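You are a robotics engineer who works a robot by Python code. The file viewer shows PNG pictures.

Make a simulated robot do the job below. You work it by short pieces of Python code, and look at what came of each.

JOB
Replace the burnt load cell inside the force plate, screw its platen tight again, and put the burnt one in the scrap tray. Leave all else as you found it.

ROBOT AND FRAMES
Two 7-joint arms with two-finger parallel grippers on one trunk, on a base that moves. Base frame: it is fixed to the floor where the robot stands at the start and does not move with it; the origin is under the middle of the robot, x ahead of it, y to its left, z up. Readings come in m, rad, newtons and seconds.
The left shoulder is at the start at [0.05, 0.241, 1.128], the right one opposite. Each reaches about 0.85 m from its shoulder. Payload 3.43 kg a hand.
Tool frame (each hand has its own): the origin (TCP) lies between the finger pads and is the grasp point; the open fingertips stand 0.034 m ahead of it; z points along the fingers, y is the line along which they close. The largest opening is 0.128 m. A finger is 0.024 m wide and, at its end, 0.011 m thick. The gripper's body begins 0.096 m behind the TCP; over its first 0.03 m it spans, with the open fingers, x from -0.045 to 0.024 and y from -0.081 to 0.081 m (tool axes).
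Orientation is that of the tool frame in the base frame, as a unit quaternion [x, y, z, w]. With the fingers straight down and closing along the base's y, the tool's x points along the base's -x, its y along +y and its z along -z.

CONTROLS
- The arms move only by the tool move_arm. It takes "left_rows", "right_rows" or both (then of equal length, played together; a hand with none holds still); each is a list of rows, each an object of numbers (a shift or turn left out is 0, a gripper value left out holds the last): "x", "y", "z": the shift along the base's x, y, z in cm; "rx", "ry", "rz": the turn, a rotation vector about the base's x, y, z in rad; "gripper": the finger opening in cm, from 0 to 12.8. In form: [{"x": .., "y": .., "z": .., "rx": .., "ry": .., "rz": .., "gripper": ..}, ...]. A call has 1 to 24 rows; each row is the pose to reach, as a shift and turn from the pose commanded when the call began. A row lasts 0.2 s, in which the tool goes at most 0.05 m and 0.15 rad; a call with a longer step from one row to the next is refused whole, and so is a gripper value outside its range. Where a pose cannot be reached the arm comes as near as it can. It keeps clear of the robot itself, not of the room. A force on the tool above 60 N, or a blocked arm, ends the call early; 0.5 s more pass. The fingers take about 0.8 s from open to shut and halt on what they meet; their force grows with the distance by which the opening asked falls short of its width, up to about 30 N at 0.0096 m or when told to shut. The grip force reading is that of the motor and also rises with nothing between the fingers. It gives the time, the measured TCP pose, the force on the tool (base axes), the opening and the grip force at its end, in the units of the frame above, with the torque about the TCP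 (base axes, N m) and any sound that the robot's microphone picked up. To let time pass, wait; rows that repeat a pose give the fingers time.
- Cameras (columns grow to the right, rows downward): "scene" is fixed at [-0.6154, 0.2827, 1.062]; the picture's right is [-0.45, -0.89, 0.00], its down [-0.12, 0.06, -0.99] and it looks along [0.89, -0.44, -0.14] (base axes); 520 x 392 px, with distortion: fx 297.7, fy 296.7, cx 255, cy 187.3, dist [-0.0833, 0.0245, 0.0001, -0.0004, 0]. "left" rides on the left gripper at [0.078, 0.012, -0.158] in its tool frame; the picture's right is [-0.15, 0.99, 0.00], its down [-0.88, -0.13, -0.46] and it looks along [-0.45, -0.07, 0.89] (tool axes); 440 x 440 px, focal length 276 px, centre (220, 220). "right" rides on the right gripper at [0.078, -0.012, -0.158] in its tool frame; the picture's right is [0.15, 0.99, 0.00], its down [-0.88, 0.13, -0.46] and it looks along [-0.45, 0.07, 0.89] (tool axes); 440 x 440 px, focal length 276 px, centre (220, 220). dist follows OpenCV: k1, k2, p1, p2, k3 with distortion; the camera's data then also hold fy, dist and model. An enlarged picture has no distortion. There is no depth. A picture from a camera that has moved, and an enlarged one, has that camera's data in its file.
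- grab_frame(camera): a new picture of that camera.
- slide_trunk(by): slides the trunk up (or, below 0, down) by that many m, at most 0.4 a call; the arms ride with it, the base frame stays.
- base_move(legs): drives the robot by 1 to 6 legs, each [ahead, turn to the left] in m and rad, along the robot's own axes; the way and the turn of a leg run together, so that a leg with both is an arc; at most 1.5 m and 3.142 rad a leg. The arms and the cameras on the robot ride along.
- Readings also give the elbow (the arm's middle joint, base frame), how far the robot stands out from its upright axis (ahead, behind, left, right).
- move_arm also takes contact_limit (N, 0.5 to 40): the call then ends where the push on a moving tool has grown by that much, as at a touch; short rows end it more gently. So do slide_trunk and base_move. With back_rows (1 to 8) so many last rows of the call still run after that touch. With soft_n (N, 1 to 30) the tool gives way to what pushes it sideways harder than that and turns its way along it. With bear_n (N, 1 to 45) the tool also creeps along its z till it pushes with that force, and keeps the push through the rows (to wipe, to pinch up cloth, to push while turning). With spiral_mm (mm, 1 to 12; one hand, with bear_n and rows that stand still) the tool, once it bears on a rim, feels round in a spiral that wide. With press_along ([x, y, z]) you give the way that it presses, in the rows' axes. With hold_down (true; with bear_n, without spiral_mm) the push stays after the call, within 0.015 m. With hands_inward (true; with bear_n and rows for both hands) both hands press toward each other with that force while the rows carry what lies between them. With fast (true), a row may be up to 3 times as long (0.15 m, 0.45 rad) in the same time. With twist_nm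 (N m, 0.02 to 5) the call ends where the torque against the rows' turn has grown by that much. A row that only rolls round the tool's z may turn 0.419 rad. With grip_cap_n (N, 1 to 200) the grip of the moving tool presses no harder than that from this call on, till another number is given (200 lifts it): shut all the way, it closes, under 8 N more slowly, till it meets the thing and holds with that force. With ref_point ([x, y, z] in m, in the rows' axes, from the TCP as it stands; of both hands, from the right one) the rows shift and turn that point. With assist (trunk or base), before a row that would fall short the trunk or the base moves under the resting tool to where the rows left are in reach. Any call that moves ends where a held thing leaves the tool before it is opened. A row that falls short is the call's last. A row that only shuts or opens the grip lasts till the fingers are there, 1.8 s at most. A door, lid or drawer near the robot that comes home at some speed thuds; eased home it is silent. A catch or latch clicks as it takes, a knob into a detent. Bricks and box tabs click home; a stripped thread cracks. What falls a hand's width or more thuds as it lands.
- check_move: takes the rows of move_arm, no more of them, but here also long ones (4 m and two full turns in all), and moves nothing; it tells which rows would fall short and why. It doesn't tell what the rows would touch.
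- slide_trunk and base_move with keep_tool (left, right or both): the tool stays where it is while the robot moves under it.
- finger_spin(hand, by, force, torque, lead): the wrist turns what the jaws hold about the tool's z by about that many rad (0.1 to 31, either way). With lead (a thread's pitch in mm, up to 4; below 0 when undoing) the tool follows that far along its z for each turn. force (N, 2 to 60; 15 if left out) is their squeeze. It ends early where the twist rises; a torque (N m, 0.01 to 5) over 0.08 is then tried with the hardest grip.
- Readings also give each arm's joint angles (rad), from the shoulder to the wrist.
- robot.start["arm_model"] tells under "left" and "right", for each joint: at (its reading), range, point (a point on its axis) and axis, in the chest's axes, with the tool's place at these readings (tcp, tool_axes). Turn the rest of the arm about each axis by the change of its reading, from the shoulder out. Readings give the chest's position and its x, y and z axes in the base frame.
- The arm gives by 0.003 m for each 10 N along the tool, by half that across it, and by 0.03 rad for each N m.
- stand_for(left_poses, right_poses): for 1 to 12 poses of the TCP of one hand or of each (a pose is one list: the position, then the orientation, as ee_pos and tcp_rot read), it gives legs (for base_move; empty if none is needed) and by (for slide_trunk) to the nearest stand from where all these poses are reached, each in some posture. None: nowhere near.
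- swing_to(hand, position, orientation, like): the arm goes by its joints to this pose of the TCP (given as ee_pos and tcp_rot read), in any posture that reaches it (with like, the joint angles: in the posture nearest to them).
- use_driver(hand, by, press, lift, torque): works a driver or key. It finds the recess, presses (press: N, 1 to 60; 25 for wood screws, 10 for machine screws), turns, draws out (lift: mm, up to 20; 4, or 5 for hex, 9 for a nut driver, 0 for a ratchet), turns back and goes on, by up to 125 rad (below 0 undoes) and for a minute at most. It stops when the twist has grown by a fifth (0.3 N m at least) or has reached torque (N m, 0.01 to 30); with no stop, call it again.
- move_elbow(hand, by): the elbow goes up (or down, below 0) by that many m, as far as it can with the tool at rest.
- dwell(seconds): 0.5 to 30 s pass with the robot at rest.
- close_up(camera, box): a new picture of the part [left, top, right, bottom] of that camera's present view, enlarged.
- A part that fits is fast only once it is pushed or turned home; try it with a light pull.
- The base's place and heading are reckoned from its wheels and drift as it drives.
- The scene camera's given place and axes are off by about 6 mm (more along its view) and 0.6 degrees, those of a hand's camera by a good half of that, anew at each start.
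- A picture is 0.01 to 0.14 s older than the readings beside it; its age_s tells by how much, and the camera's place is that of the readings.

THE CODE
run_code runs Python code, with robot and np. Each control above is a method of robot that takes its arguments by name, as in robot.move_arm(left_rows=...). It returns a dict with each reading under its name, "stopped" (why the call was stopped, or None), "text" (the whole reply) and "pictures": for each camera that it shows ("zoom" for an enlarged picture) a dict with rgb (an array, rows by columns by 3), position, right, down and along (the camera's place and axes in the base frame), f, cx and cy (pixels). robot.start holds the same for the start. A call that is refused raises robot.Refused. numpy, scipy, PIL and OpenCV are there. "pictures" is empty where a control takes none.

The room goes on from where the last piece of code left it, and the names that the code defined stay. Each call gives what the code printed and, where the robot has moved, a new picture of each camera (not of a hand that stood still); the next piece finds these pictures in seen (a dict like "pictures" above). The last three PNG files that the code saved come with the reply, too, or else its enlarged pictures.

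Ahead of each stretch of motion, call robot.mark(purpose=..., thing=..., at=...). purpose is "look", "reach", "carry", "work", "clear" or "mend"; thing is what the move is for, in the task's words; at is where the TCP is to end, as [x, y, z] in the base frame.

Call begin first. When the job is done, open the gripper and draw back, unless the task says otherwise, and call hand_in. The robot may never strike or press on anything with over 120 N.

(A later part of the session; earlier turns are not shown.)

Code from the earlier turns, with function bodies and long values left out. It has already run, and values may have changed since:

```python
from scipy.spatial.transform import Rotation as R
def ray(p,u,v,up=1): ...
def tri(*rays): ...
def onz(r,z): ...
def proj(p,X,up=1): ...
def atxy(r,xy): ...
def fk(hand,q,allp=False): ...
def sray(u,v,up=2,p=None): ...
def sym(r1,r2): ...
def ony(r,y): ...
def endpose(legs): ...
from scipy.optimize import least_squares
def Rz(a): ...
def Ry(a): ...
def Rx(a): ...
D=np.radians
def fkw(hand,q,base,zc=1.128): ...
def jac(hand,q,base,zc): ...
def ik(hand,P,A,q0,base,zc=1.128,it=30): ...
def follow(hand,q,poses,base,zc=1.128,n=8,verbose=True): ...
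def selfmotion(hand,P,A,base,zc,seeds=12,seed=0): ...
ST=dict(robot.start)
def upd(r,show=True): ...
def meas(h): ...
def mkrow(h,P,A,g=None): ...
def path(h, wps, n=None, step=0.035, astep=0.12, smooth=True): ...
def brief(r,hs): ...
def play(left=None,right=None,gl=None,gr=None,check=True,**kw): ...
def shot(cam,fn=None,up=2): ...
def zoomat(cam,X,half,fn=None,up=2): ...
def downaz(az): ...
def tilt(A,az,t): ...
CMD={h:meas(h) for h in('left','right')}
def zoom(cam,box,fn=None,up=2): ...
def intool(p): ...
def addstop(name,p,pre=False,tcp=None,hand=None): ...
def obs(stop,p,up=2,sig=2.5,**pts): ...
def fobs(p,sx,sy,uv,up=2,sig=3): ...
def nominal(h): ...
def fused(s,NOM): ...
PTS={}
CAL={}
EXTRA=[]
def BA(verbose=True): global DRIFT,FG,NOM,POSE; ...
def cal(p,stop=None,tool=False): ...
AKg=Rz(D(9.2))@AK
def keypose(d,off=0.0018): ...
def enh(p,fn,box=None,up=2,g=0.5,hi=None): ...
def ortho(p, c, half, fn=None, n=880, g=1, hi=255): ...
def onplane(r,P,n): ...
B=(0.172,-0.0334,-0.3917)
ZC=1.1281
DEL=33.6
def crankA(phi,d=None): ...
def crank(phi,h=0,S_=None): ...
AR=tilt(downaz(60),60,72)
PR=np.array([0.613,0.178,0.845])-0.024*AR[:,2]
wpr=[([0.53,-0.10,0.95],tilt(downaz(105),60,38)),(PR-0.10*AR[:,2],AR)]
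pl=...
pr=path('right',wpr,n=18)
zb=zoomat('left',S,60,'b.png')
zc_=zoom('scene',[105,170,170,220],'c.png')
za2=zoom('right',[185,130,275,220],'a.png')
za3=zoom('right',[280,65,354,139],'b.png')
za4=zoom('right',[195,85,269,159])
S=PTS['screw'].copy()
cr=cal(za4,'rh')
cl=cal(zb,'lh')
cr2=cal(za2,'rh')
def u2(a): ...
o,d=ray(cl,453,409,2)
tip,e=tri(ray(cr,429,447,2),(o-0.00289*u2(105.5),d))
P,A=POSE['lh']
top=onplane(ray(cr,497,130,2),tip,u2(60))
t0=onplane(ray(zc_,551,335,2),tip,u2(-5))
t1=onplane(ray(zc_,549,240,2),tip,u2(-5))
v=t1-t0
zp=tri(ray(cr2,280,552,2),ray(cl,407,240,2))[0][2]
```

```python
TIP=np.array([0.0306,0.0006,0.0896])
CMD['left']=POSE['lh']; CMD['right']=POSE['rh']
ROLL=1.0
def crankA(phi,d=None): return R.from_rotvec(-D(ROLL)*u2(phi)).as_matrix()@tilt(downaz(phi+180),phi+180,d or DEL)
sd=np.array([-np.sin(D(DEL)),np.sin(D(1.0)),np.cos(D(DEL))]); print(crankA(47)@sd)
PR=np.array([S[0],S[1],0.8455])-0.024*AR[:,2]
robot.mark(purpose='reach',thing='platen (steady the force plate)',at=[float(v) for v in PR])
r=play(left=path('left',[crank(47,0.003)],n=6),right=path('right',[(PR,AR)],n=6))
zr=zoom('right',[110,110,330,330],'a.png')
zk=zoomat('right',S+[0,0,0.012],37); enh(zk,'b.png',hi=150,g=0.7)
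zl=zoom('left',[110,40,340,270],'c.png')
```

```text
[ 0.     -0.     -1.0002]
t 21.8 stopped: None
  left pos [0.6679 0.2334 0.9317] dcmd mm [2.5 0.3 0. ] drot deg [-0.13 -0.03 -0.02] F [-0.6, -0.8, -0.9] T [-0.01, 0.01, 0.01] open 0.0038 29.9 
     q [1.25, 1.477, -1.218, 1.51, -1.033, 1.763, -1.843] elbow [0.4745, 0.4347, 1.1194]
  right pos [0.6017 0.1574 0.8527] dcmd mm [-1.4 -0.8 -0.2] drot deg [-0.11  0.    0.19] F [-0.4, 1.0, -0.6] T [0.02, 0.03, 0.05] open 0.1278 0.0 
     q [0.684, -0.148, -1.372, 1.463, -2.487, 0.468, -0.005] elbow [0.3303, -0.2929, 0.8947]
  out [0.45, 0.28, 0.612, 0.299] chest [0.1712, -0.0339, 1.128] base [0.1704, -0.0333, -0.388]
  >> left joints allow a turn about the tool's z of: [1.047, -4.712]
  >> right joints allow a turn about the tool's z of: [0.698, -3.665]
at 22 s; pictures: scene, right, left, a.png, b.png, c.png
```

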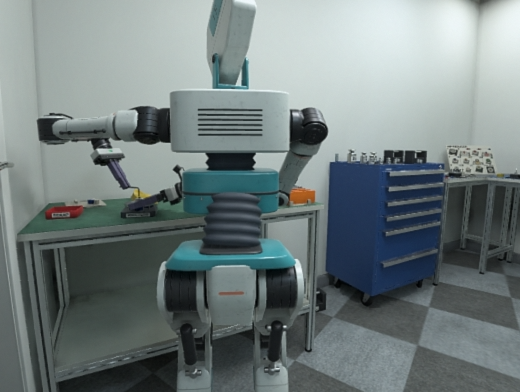

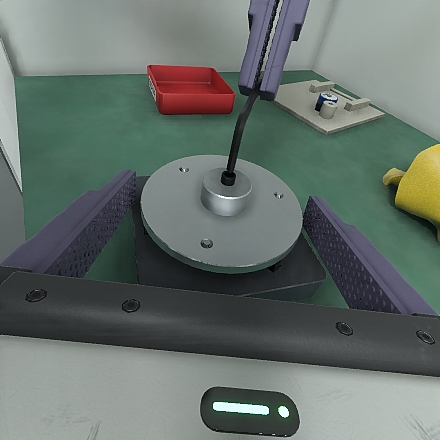

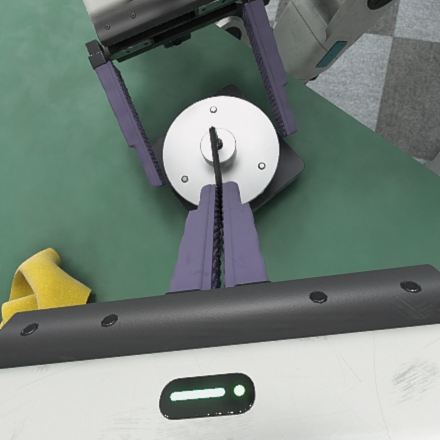

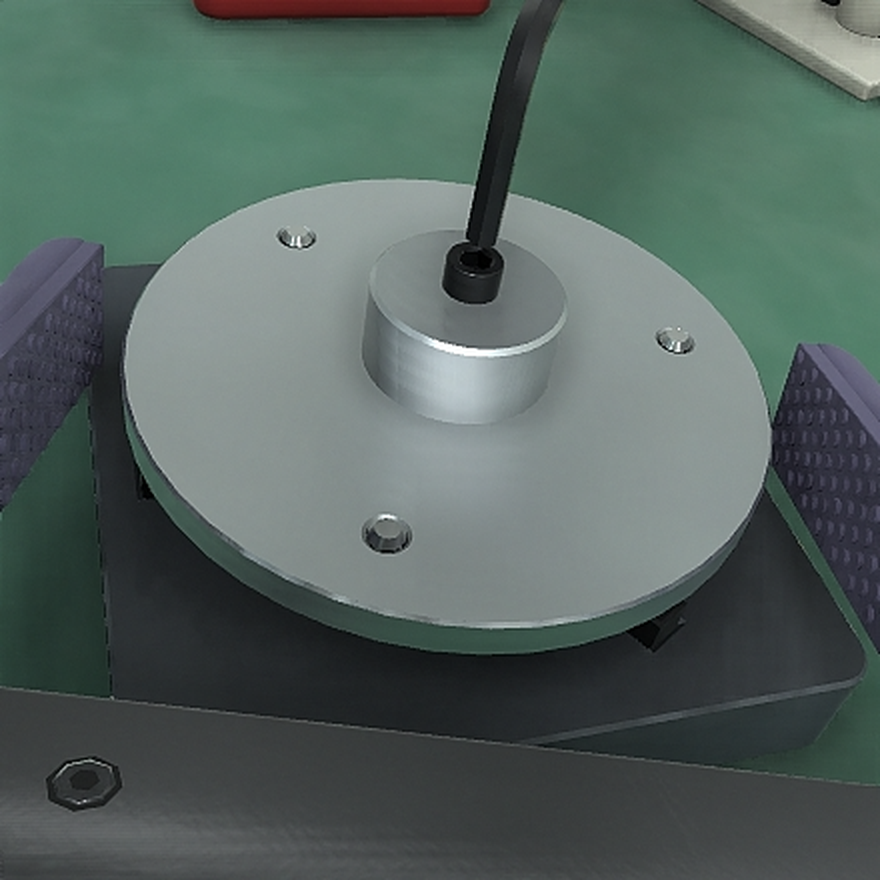

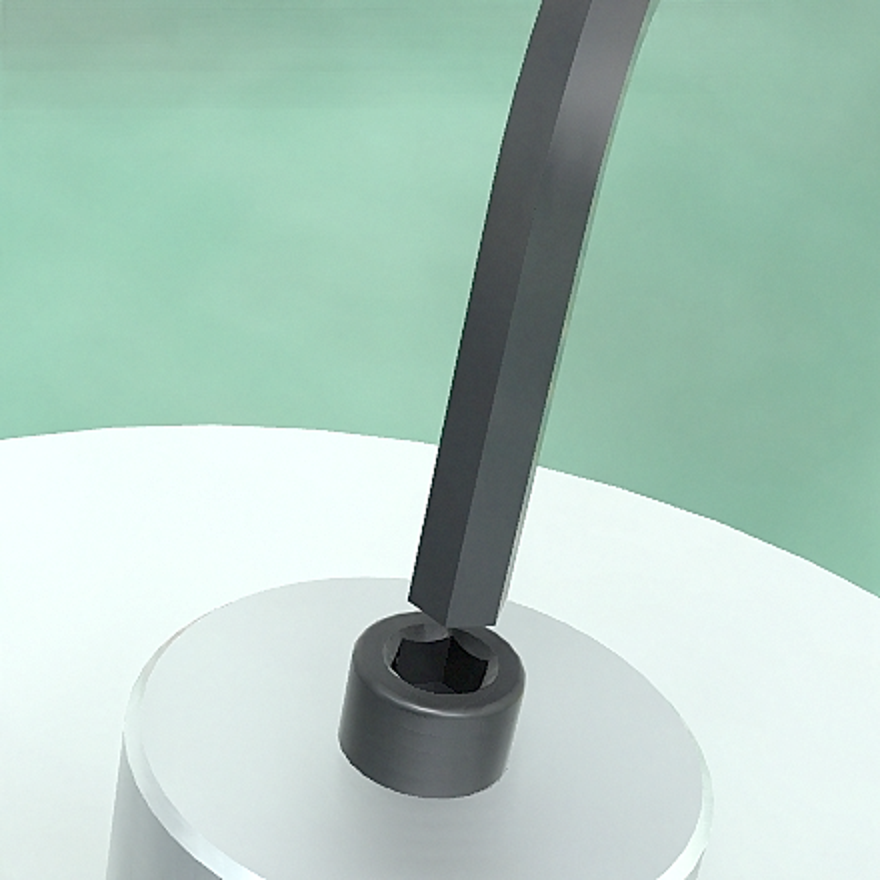

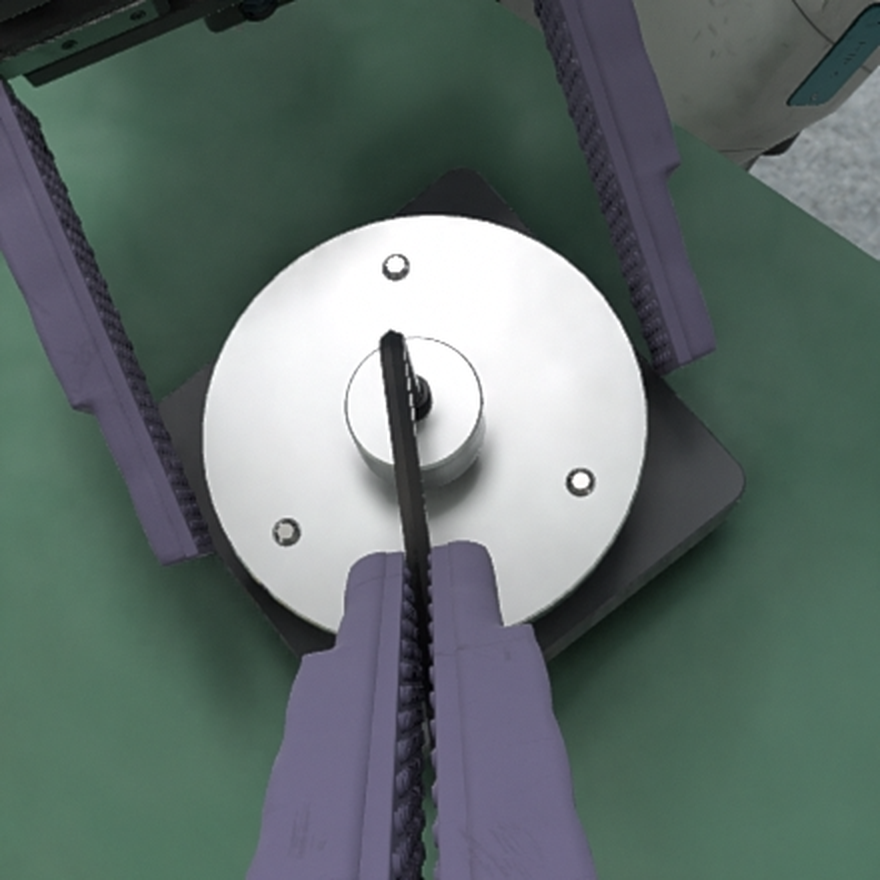

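```python
addstop('rg',zr); addstop('lg',zl)
obs('rg',zr,pinL=(297,231),pinB=(676,334),pinR=(387,528),sig=1.5); obs('rg',zk,screw=(439,660))
obs('lg',zl,pinR=(395,264),pinB=(285,531),pinL=(580,481),sig=1.5)
BA(False); S=PTS['screw'].copy(); print(S)
P,A=POSE['rg']; print('platen centre in right tool',A.T@(np.r_[S[:2],0.8455]-P),'dcmd',P-CMD['right'][0])
P,A=POSE['lg']; print('tip by left',P+A@TIP-S,'dcmd',P-CMD['left'][0])
cr=cal(zk,'rg'); tip=onplane(ray(cr,459.5,600.5,2),P+A@TIP,u2(60)); print('tip by right',tip-S)
top=onplane(ray(cr,533,250,2),tip,u2(60)); v=top-tip; print('lean toward az150',np.degrees(np.arctan2(v@u2(150),v[2])))
zl2=zoom('left',[182,108,256,182]); enh(zl2,'a.png',hi=150,g=0.7)
zs=zoom('scene',[118,180,158,210],'c.png')
```

```text
[0.6148 0.1779 0.8708]
platen centre in right tool [0.0001 0.0006 0.0253] dcmd [-0.0008 -0.0009  0.0003]
tip by left [0.0012 0.0008 0.0032] dcmd [0.0013 0.0009 0.    ]
tip by right [0.0012 0.0008 0.0032]
lean toward az150 -0.44654530047101304
at 22 s; pictures: a.png, c.png
```

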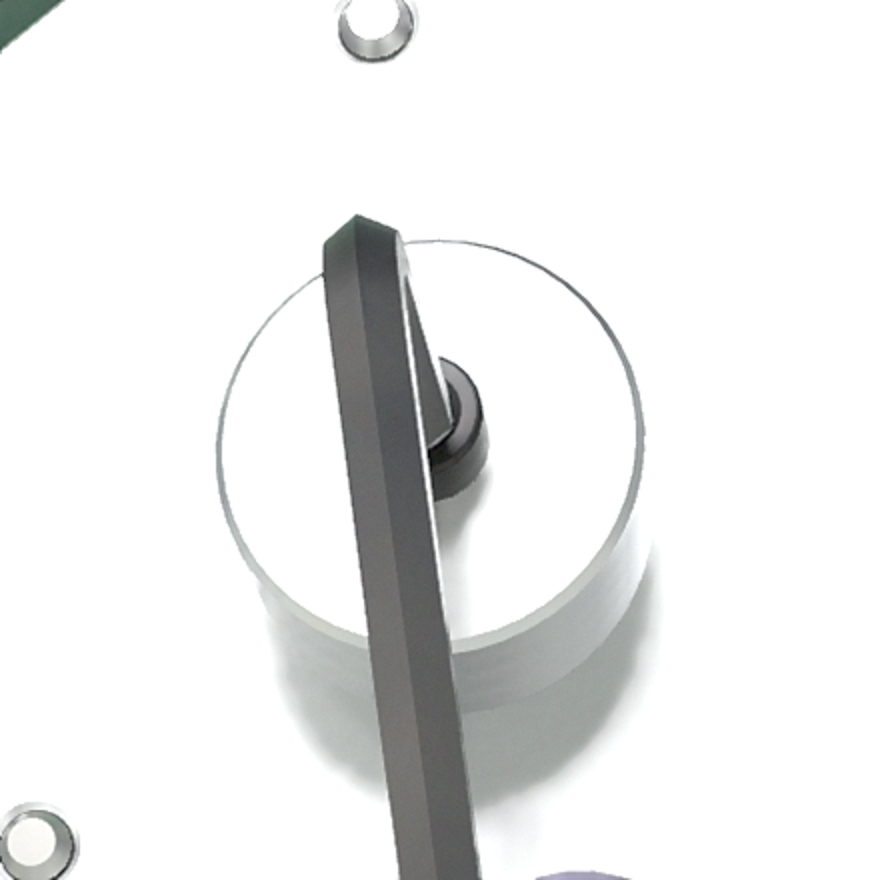

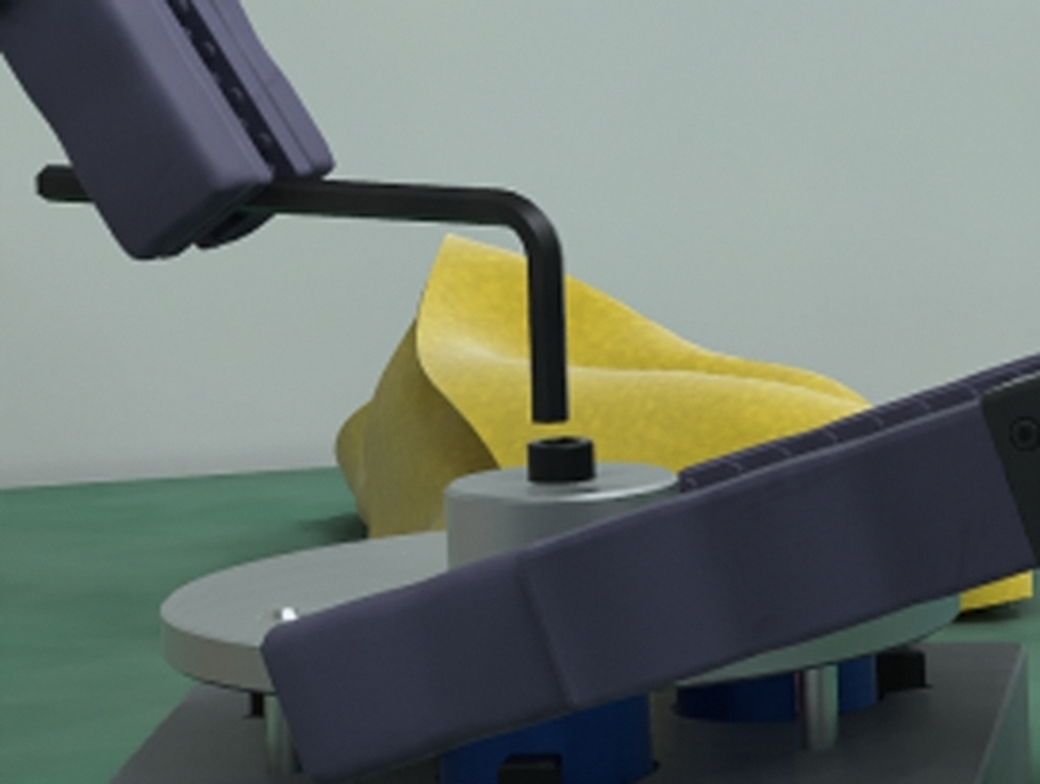

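```python
CMD['left']=POSE['lg']; CMD['right']=POSE['rg']
PR=np.array([S[0],S[1],0.8455])-0.023*AR[:,2]
robot.mark(purpose='work',thing='platen screw (loosen with hex key)',at=[float(v) for v in crank(47,-0.003)[0]])
r=play(left=[crank(47,0.001)]*2,right=[(PR,AR)]*2,gr=[12.4,0])
def pnp(p,pts,up=2):
    c=cal(p); P0_,A0=c['P'],c['A']; t,Rm=CAL[p['cam']]
    def f(x):
        P=P0_+x[:3]; A=R.from_rotvec(x[3:]).as_matrix()@A0; o=[]
        for X,uv in pts:
            k=Rm.T@(A.T@(X-P)-t); o+=[(p['cx']+p['f']*k[0]/k[2])*up-uv[0],(p['cy']+p['f']*k[1]/k[2])*up-uv[1]]
        return np.r_[np.array(o)/1.5,x/([.0006]*3+[.0012]*3)]
    x=least_squares(f,np.zeros(6),x_scale=0.001).x
    return P0_+x[:3],R.from_rotvec(x[3:]).as_matrix()@A0
def look3():
    global zk,zl2,zs
    zk=zoom('right',zkbox); enh(zk,'b.png',hi=150,g=0.7)
    zl2=zoom('left',[182,108,256,182]); enh(zl2,'a.png',hi=150,g=0.7)
    zs=zoom('scene',[118,180,158,210],'c.png')
zkbox=zk['box']; look3()
```

```text
t 23.4 stopped: None
  left pos [0.6648 0.2328 0.9297] dcmd mm [-0.9 -0.3  0.2] drot deg [-0.06  0.   -0.15] F [-0.6, -1.0, -0.7] T [0.0, -0.02, 0.01] open 0.0038 29.2 
     q [1.246, 1.482, -1.22, 1.518, -1.033, 1.754, -1.845] elbow [0.4697, 0.4346, 1.1216]
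  right pos [0.6049 0.1601 0.8509] dcmd mm [ 1.1  1.1 -1.7] drot deg [ 0.05  0.14 -0.18] F [-0.8, -0.2, -0.4] T [0.03, -0.04, 0.0] open 0.1155 30.4 
     q [0.675, -0.157, -1.367, 1.45, -2.501, 0.469, -0.002] elbow [0.3301, -0.2873, 0.8954]
  out [0.448, 0.28, 0.612, 0.299] chest [0.1712, -0.0339, 1.128] base [0.1704, -0.0333, -0.388]
  >> left joints allow a turn about the tool's z of: [1.047, -4.712]
  >> right joints allow a turn about the tool's z of: [0.698, -3.665]
at 23 s; pictures: scene, right, b.png, a.png, c.png
```

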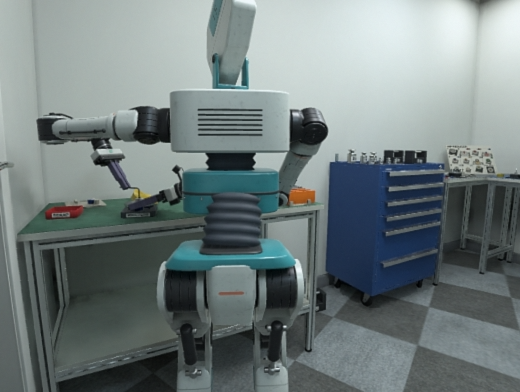

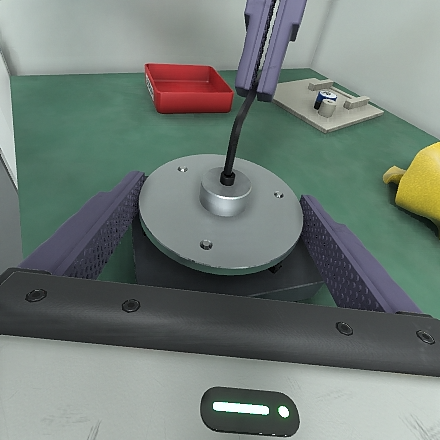

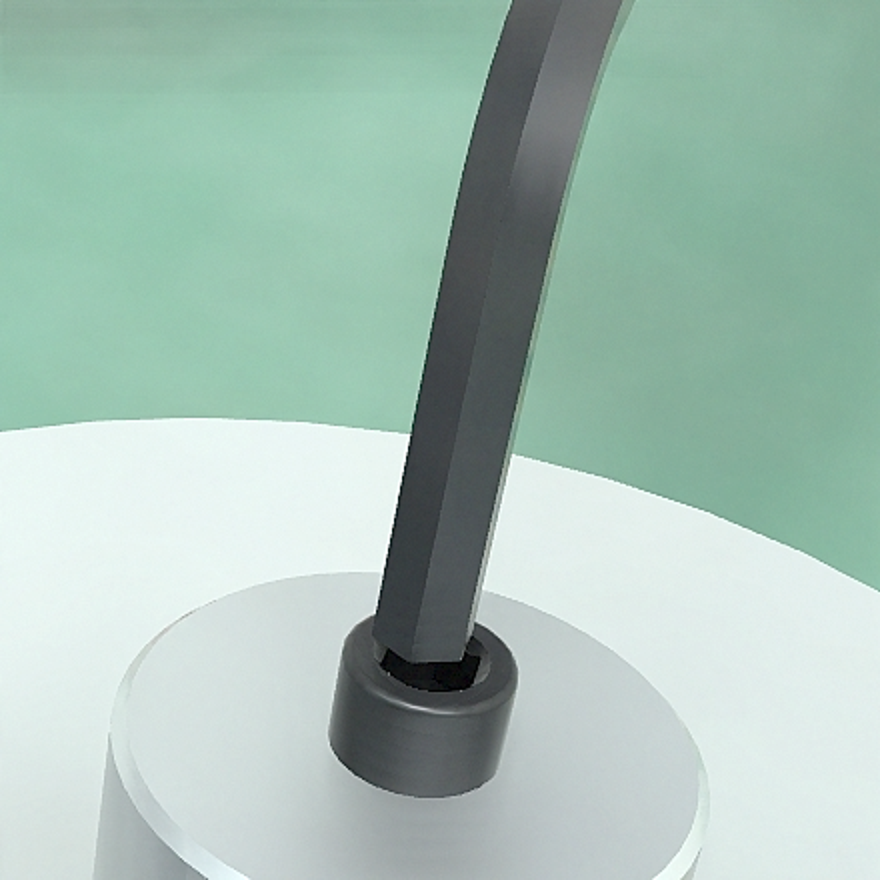

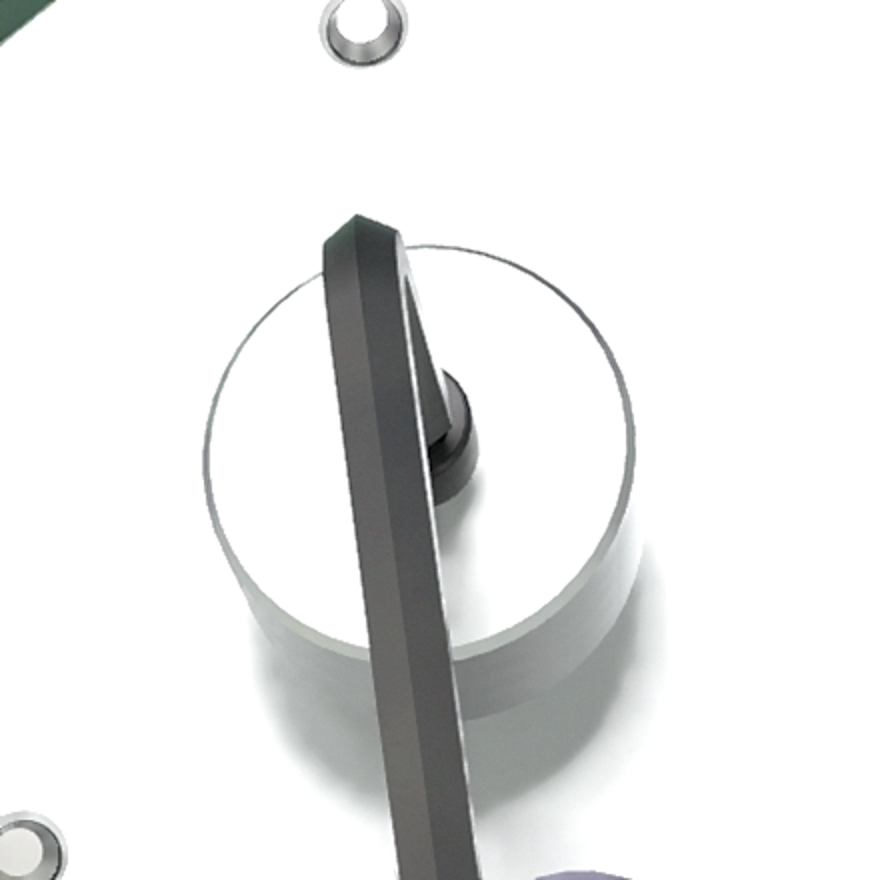

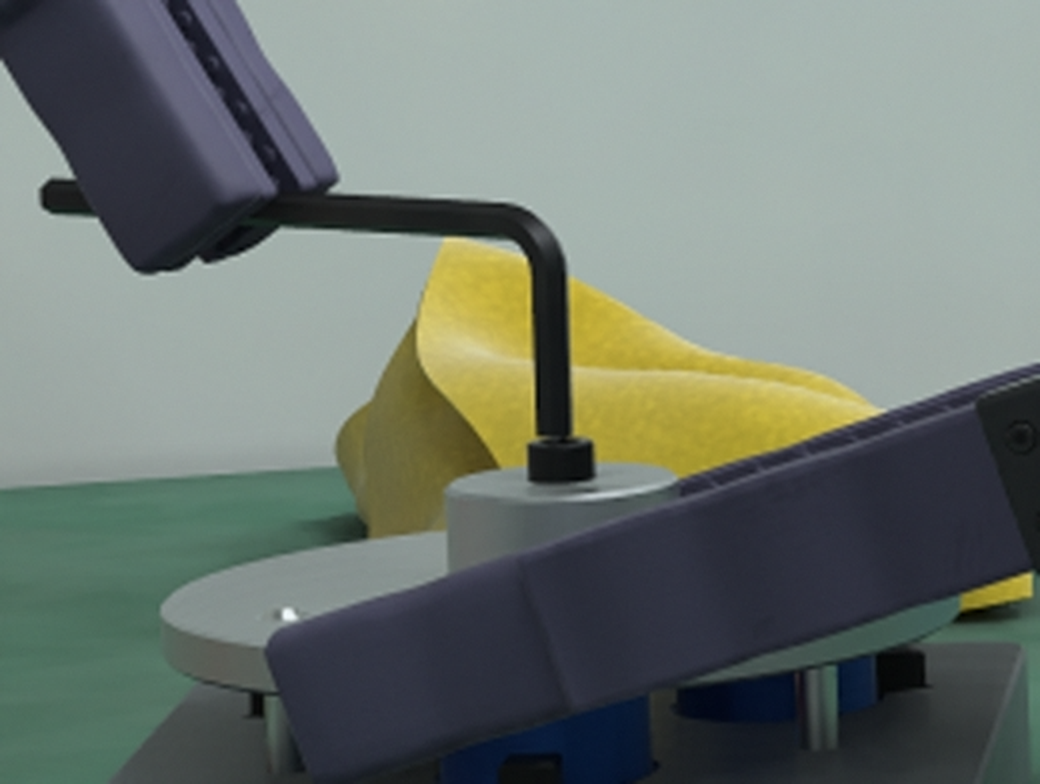

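```python
P,A=pnp(zl2,[(PTS['pinR'],(361,21)),(PTS['pinB'],(18,851))]); tl=P+A@TIP; ol=P+A@CAL['left'][0]
print('left',tl-S)
def relray(p,uvS,uvT,X=None):
    c=cal(p); X=S if X is None else X; o,d=ray(c,*uvS,2); o2=X-d*((X-o)@d); return o2,ray(c,*uvT,2)[1]
rr=relray(zk,(430,658),(423.5,636))
tip,e=tri(rr,(ol,(tl-ol)/np.linalg.norm(tl-ol))); print((tip-S)*1e3,e)
print('scene',(onplane(ray(zs,554,435,2),S,u2(-5))-onplane(ray(zs,560.5,442,2),S,u2(-5)))*1e3)
```

```text
left [-0.0002  0.0006  0.002 ]
[-0.4083  0.3697  1.2876] [0.0, 0.0]
scene [0.0773 0.883  1.1621]
at 23 s; pictures: none, as the robot has not moved
```

```python
CMD['left']=(crank(47,0)[0]+[-0.0003,0.0005,0.0013],crankA(47))
r=play(left=[crank(47,h) for h in(0.0008,0.0002,-0.0005,-0.0012,-0.002,-0.0028,-0.0035,-0.004)],contact_limit=3)
look3()
```

```text
t 25.6 stopped: stopped in row 8 (left hand): the force on the tool changed by as much as was asked; the commanded pose now lies on the row's line, as far along as the tool got
  left pos [0.6659 0.2321 0.925 ] dcmd mm [ 0.2 -1.   0.5] drot deg [-0.06  0.   -0.15] F [-0.3, 0.6, -0.6] T [-0.03, 0.01, 0.03] open 0.0038 30.0 
     q [1.236, 1.478, -1.225, 1.515, -1.035, 1.744, -1.852] elbow [0.4708, 0.4365, 1.1181]
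  out [0.449, 0.28, 0.612, 0.299] chest [0.1711, -0.034, 1.1281] base [0.1704, -0.0333, -0.388]
  >> left joints allow a turn about the tool's z of: [1.047, -4.712]
  >> stopped in row 8 (left hand): the force on the tool changed by as much as was asked; the commanded pose now lies on the row's line, as far along as the tool got
at 26 s; pictures: scene, left, b.png, a.png, c.png
```

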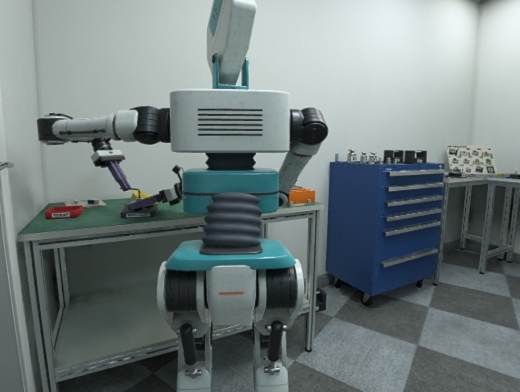

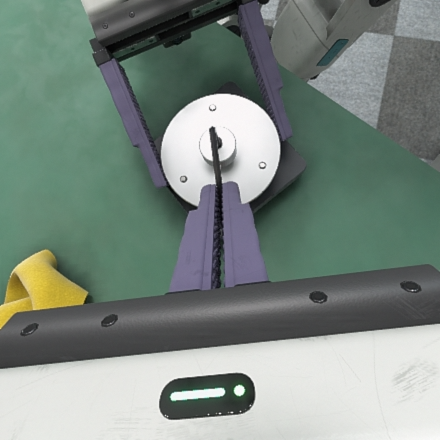

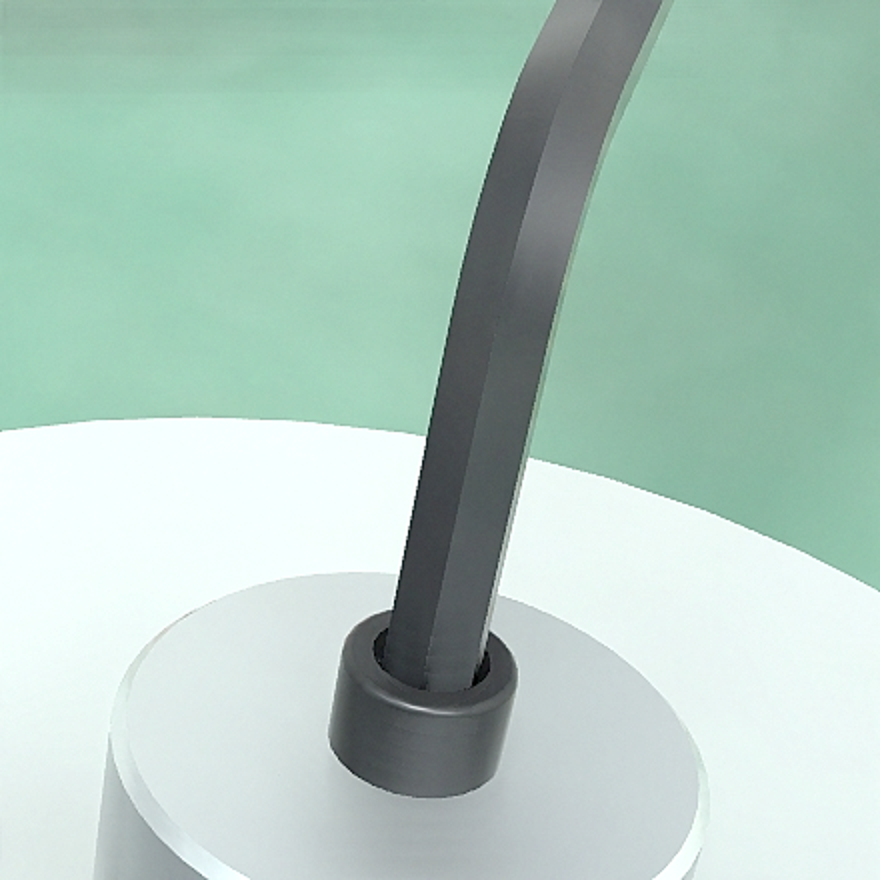

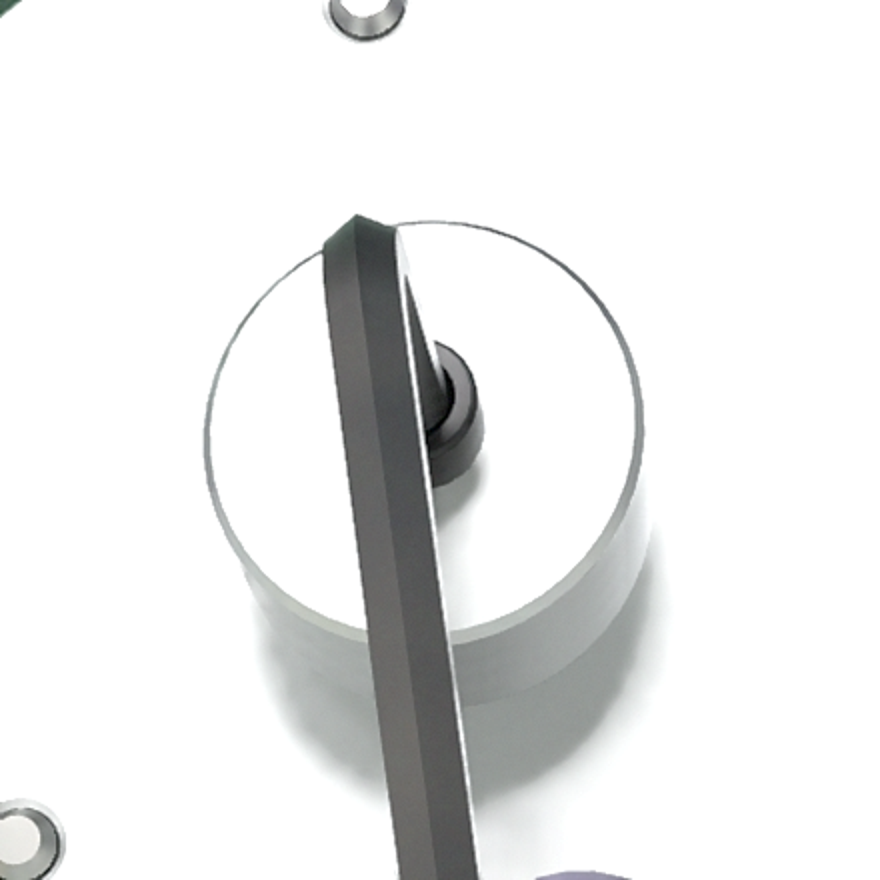

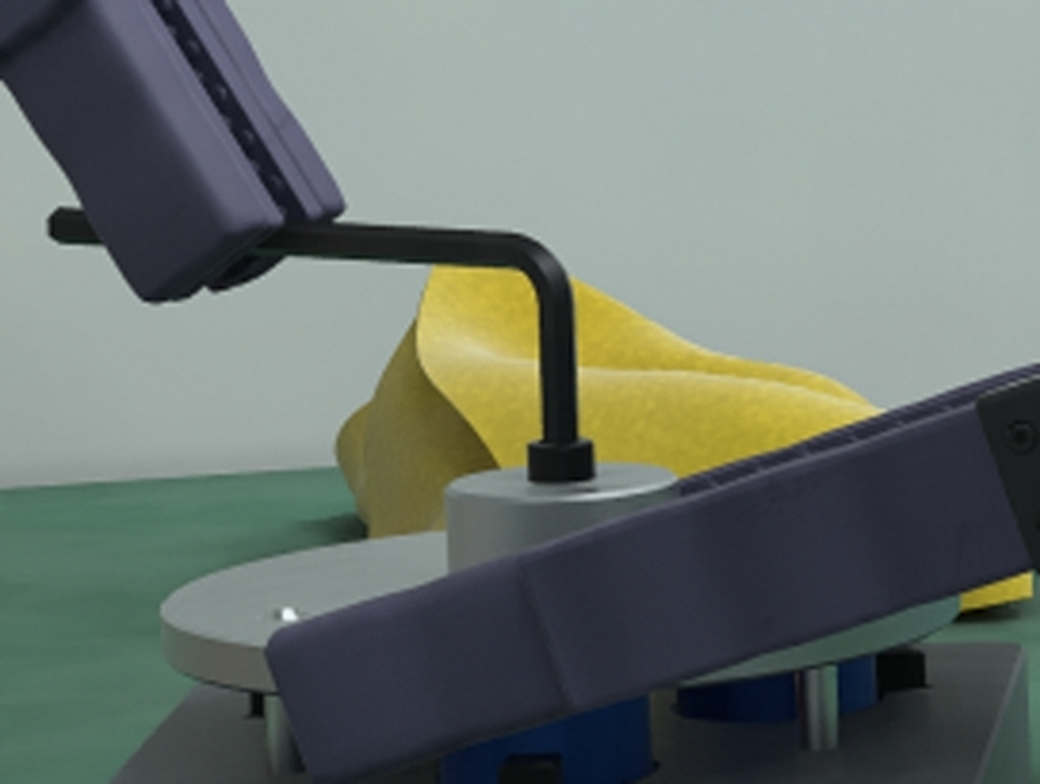

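```python
HD=-0.0033
CMD['left']=crank(47,HD)
def tq():
    for h in('left','right'):
        F=np.array(ST[h+'_force']); T=np.array(ST[h+'_ft_torque']); M=T+np.cross(meas(h)[0]-S,F); print('   ',h,'F',F,'M about screw',M.round(2))
def phinow():
    a=meas('left')[1][:,1]; return np.degrees(np.arctan2(a[1],a[0]))-90
r=play(left=[crank(p,HD) for p in(49,51,53)]); tq(); print(phinow())
look3()
```

```text
t 26.4 stopped: None
  left pos [0.6597 0.2367 0.9251] dcmd mm [ 0.1 -1.4 -0.1] drot deg [ 0.2  -0.18 -0.25] F [2.4, 0.7, 1.7] T [-0.01, -0.04, 0.02] open 0.0038 30.2 
     q [1.218, 1.545, -1.229, 1.569, -1.007, 1.677, -1.782] elbow [0.4546, 0.4471, 1.1241]
  out [0.434, 0.28, 0.615, 0.299] chest [0.171, -0.0339, 1.1281] base [0.1704, -0.0333, -0.388]
  >> left joints allow a turn about the tool's z of: [1.222, -4.712]
    left F [2.4 0.7 1.7] M about screw [ 0.05  0.01 -0.09]
    right F [-1.2  0.5  0. ] M about screw [-0.05  0.04 -0.07]
52.74152110469075
at 26 s; pictures: scene, left, b.png, a.png, c.png
```

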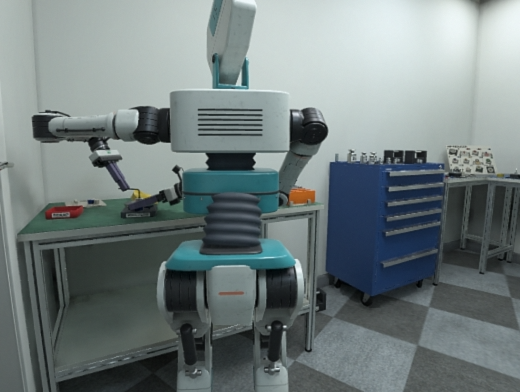

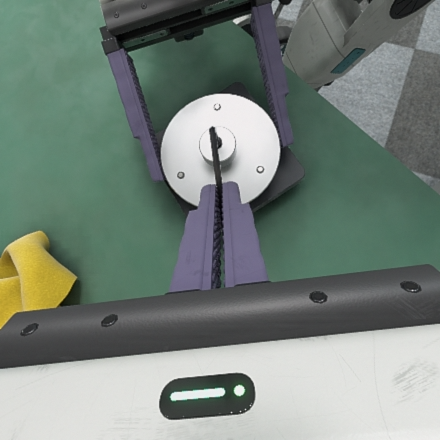

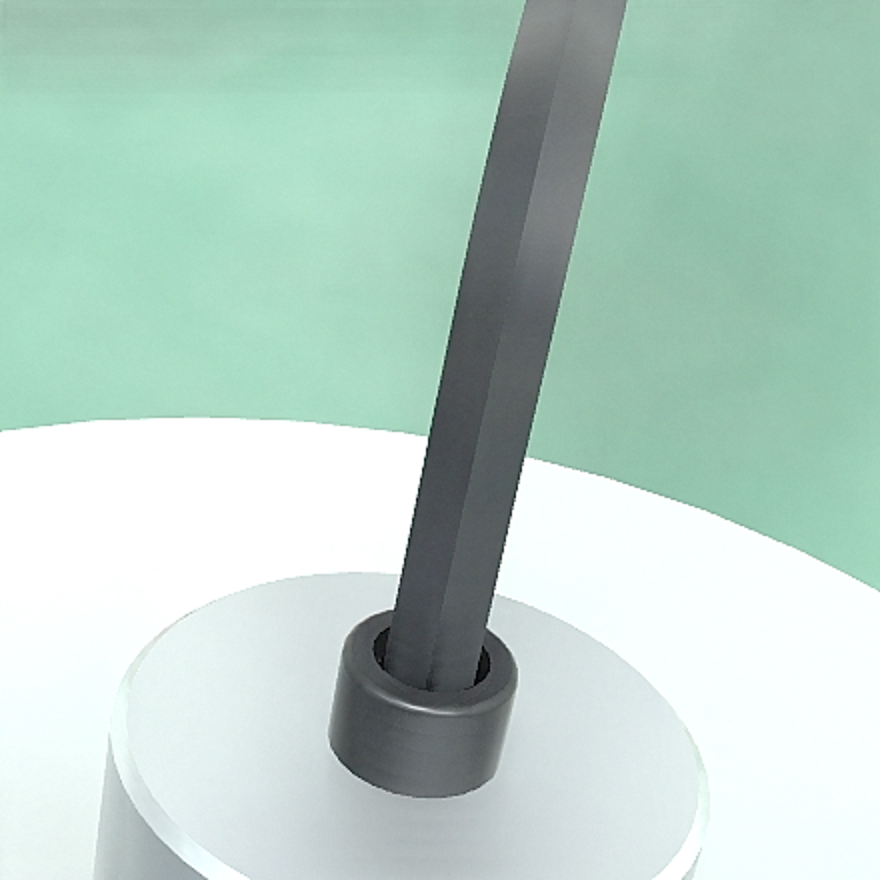

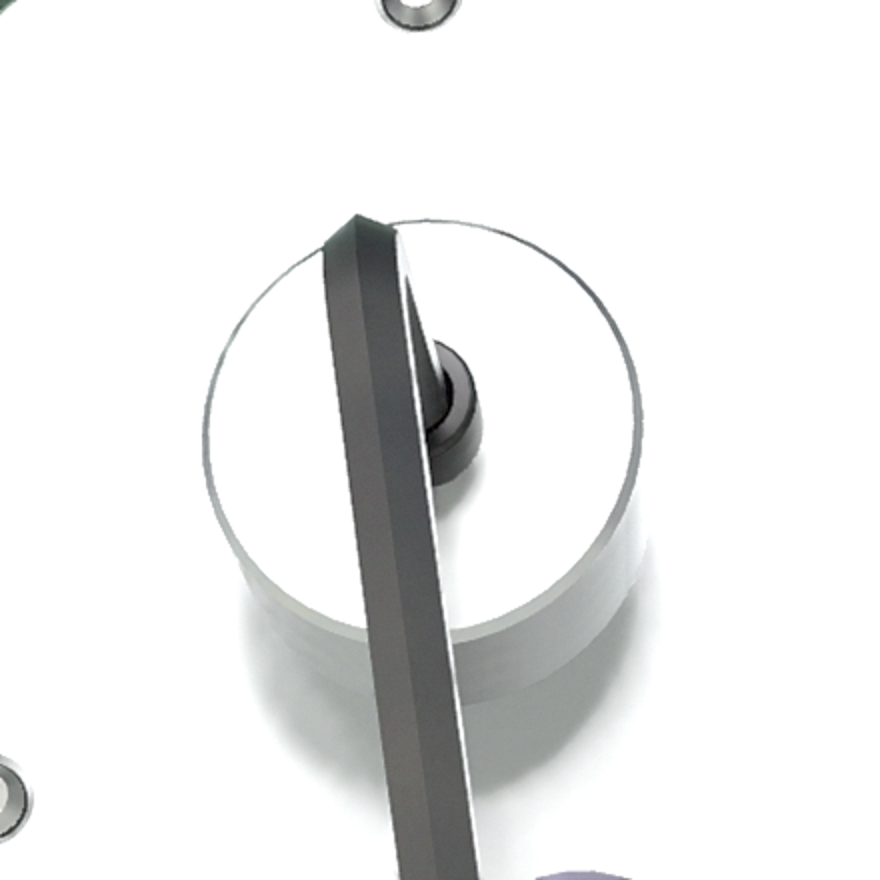

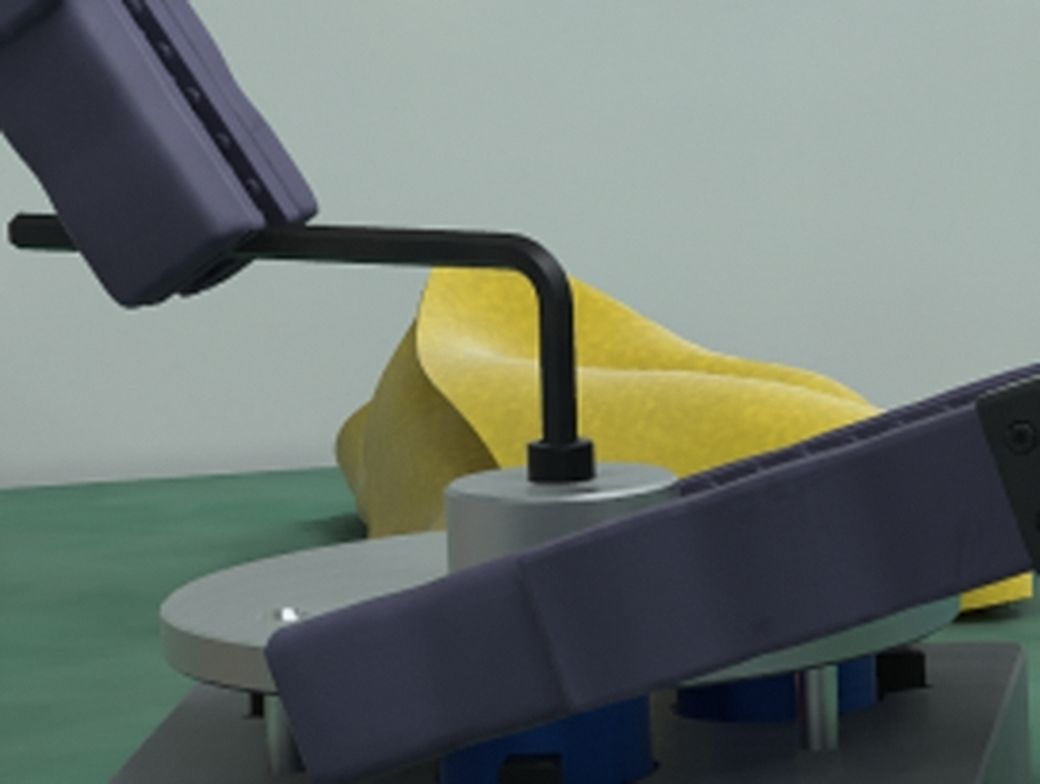

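```python
r=play(left=[crank(p,HD) for p in(55,57,59)]); tq(); print(phinow())
look3()
```

```text
t 27.4 stopped: None
  left pos [0.6535 0.2423 0.9262] dcmd mm [ 0.4 -0.2  1. ] drot deg [ 0.1  -0.27  0.  ] F [2.5, 2.8, 1.0] T [0.04, -0.15, 0.04] open 0.0038 29.9 
     q [1.203, 1.625, -1.239, 1.635, -0.974, 1.595, -1.717] elbow [0.4313, 0.4584, 1.1327]
  out [0.416, 0.28, 0.617, 0.299] chest [0.171, -0.0338, 1.128] base [0.1704, -0.0333, -0.388]
  >> left joints allow a turn about the tool's z of: [1.222, -4.712]
    left F [2.5 2.8 1. ] M about screw [-0.05 -0.05 -0.01]
    right F [-1.3 -0.4  0.1] M about screw [-0.03  0.07 -0.03]
58.99932771728592
at 27 s; pictures: scene, left, b.png, a.png, c.png
```

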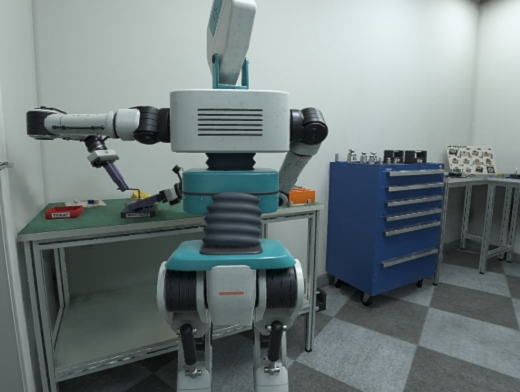

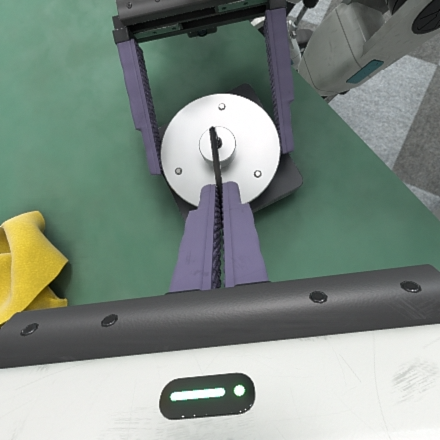

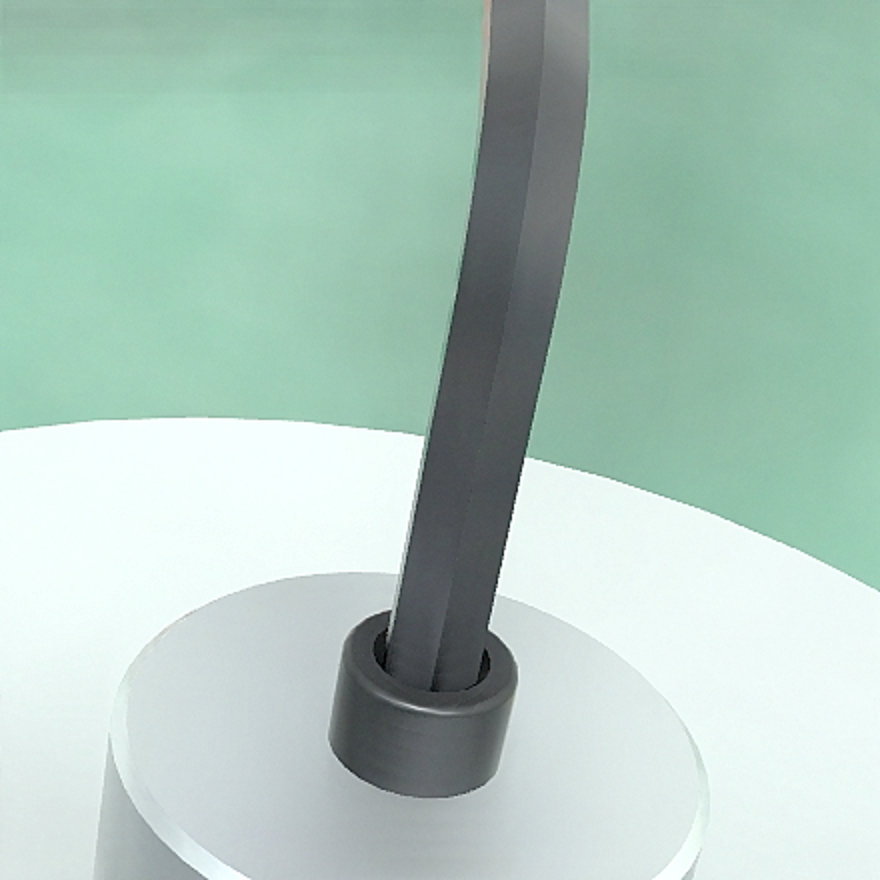

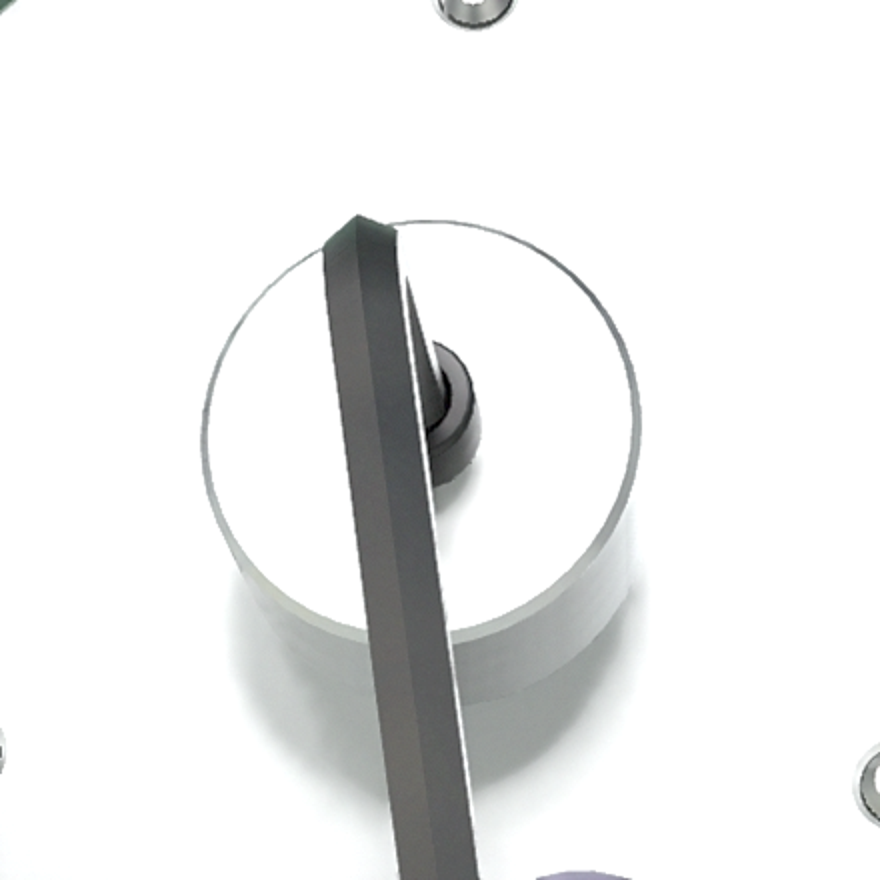

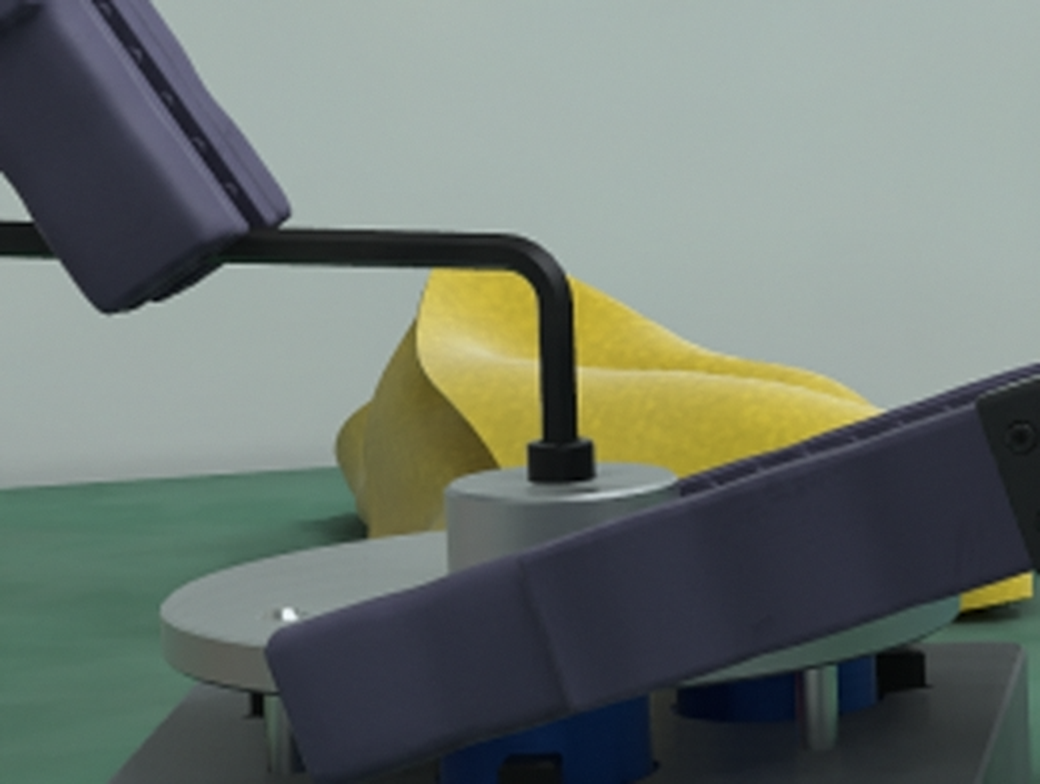

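```python
CMD['left']=(CMD['left'][0]-[0.0003,0.0003,0],CMD['left'][1])
r=play(left=[crank(p,HD) for p in(61.5,64.5,67)]); tq(); print(phinow())
look3()
```

```text
t 28.2 stopped: None
  left pos [0.6442 0.2463 0.925 ] dcmd mm [ 0.5 -0.9 -0.2] drot deg [ 0.18 -0.38 -0.03] F [1.9, 0.9, 1.8] T [0.08, -0.12, 0.04] open 0.0038 30.0 
     q [1.183, 1.719, -1.257, 1.716, -0.941, 1.494, -1.63] elbow [0.409, 0.464, 1.1409]
  out [0.4, 0.28, 0.618, 0.299] chest [0.1708, -0.0338, 1.128] base [0.1704, -0.0333, -0.388]
  >> left joints allow a turn about the tool's z of: [1.396, -4.712]
    left F [1.9 0.9 1.8] M about screw [ 0.15 -0.07 -0.06]
    right F [-0.3 -0.2 -0.5] M about screw [-0.03  0.   -0.01]
66.96799439431433
at 28 s; pictures: scene, left, b.png, a.png, c.png
```

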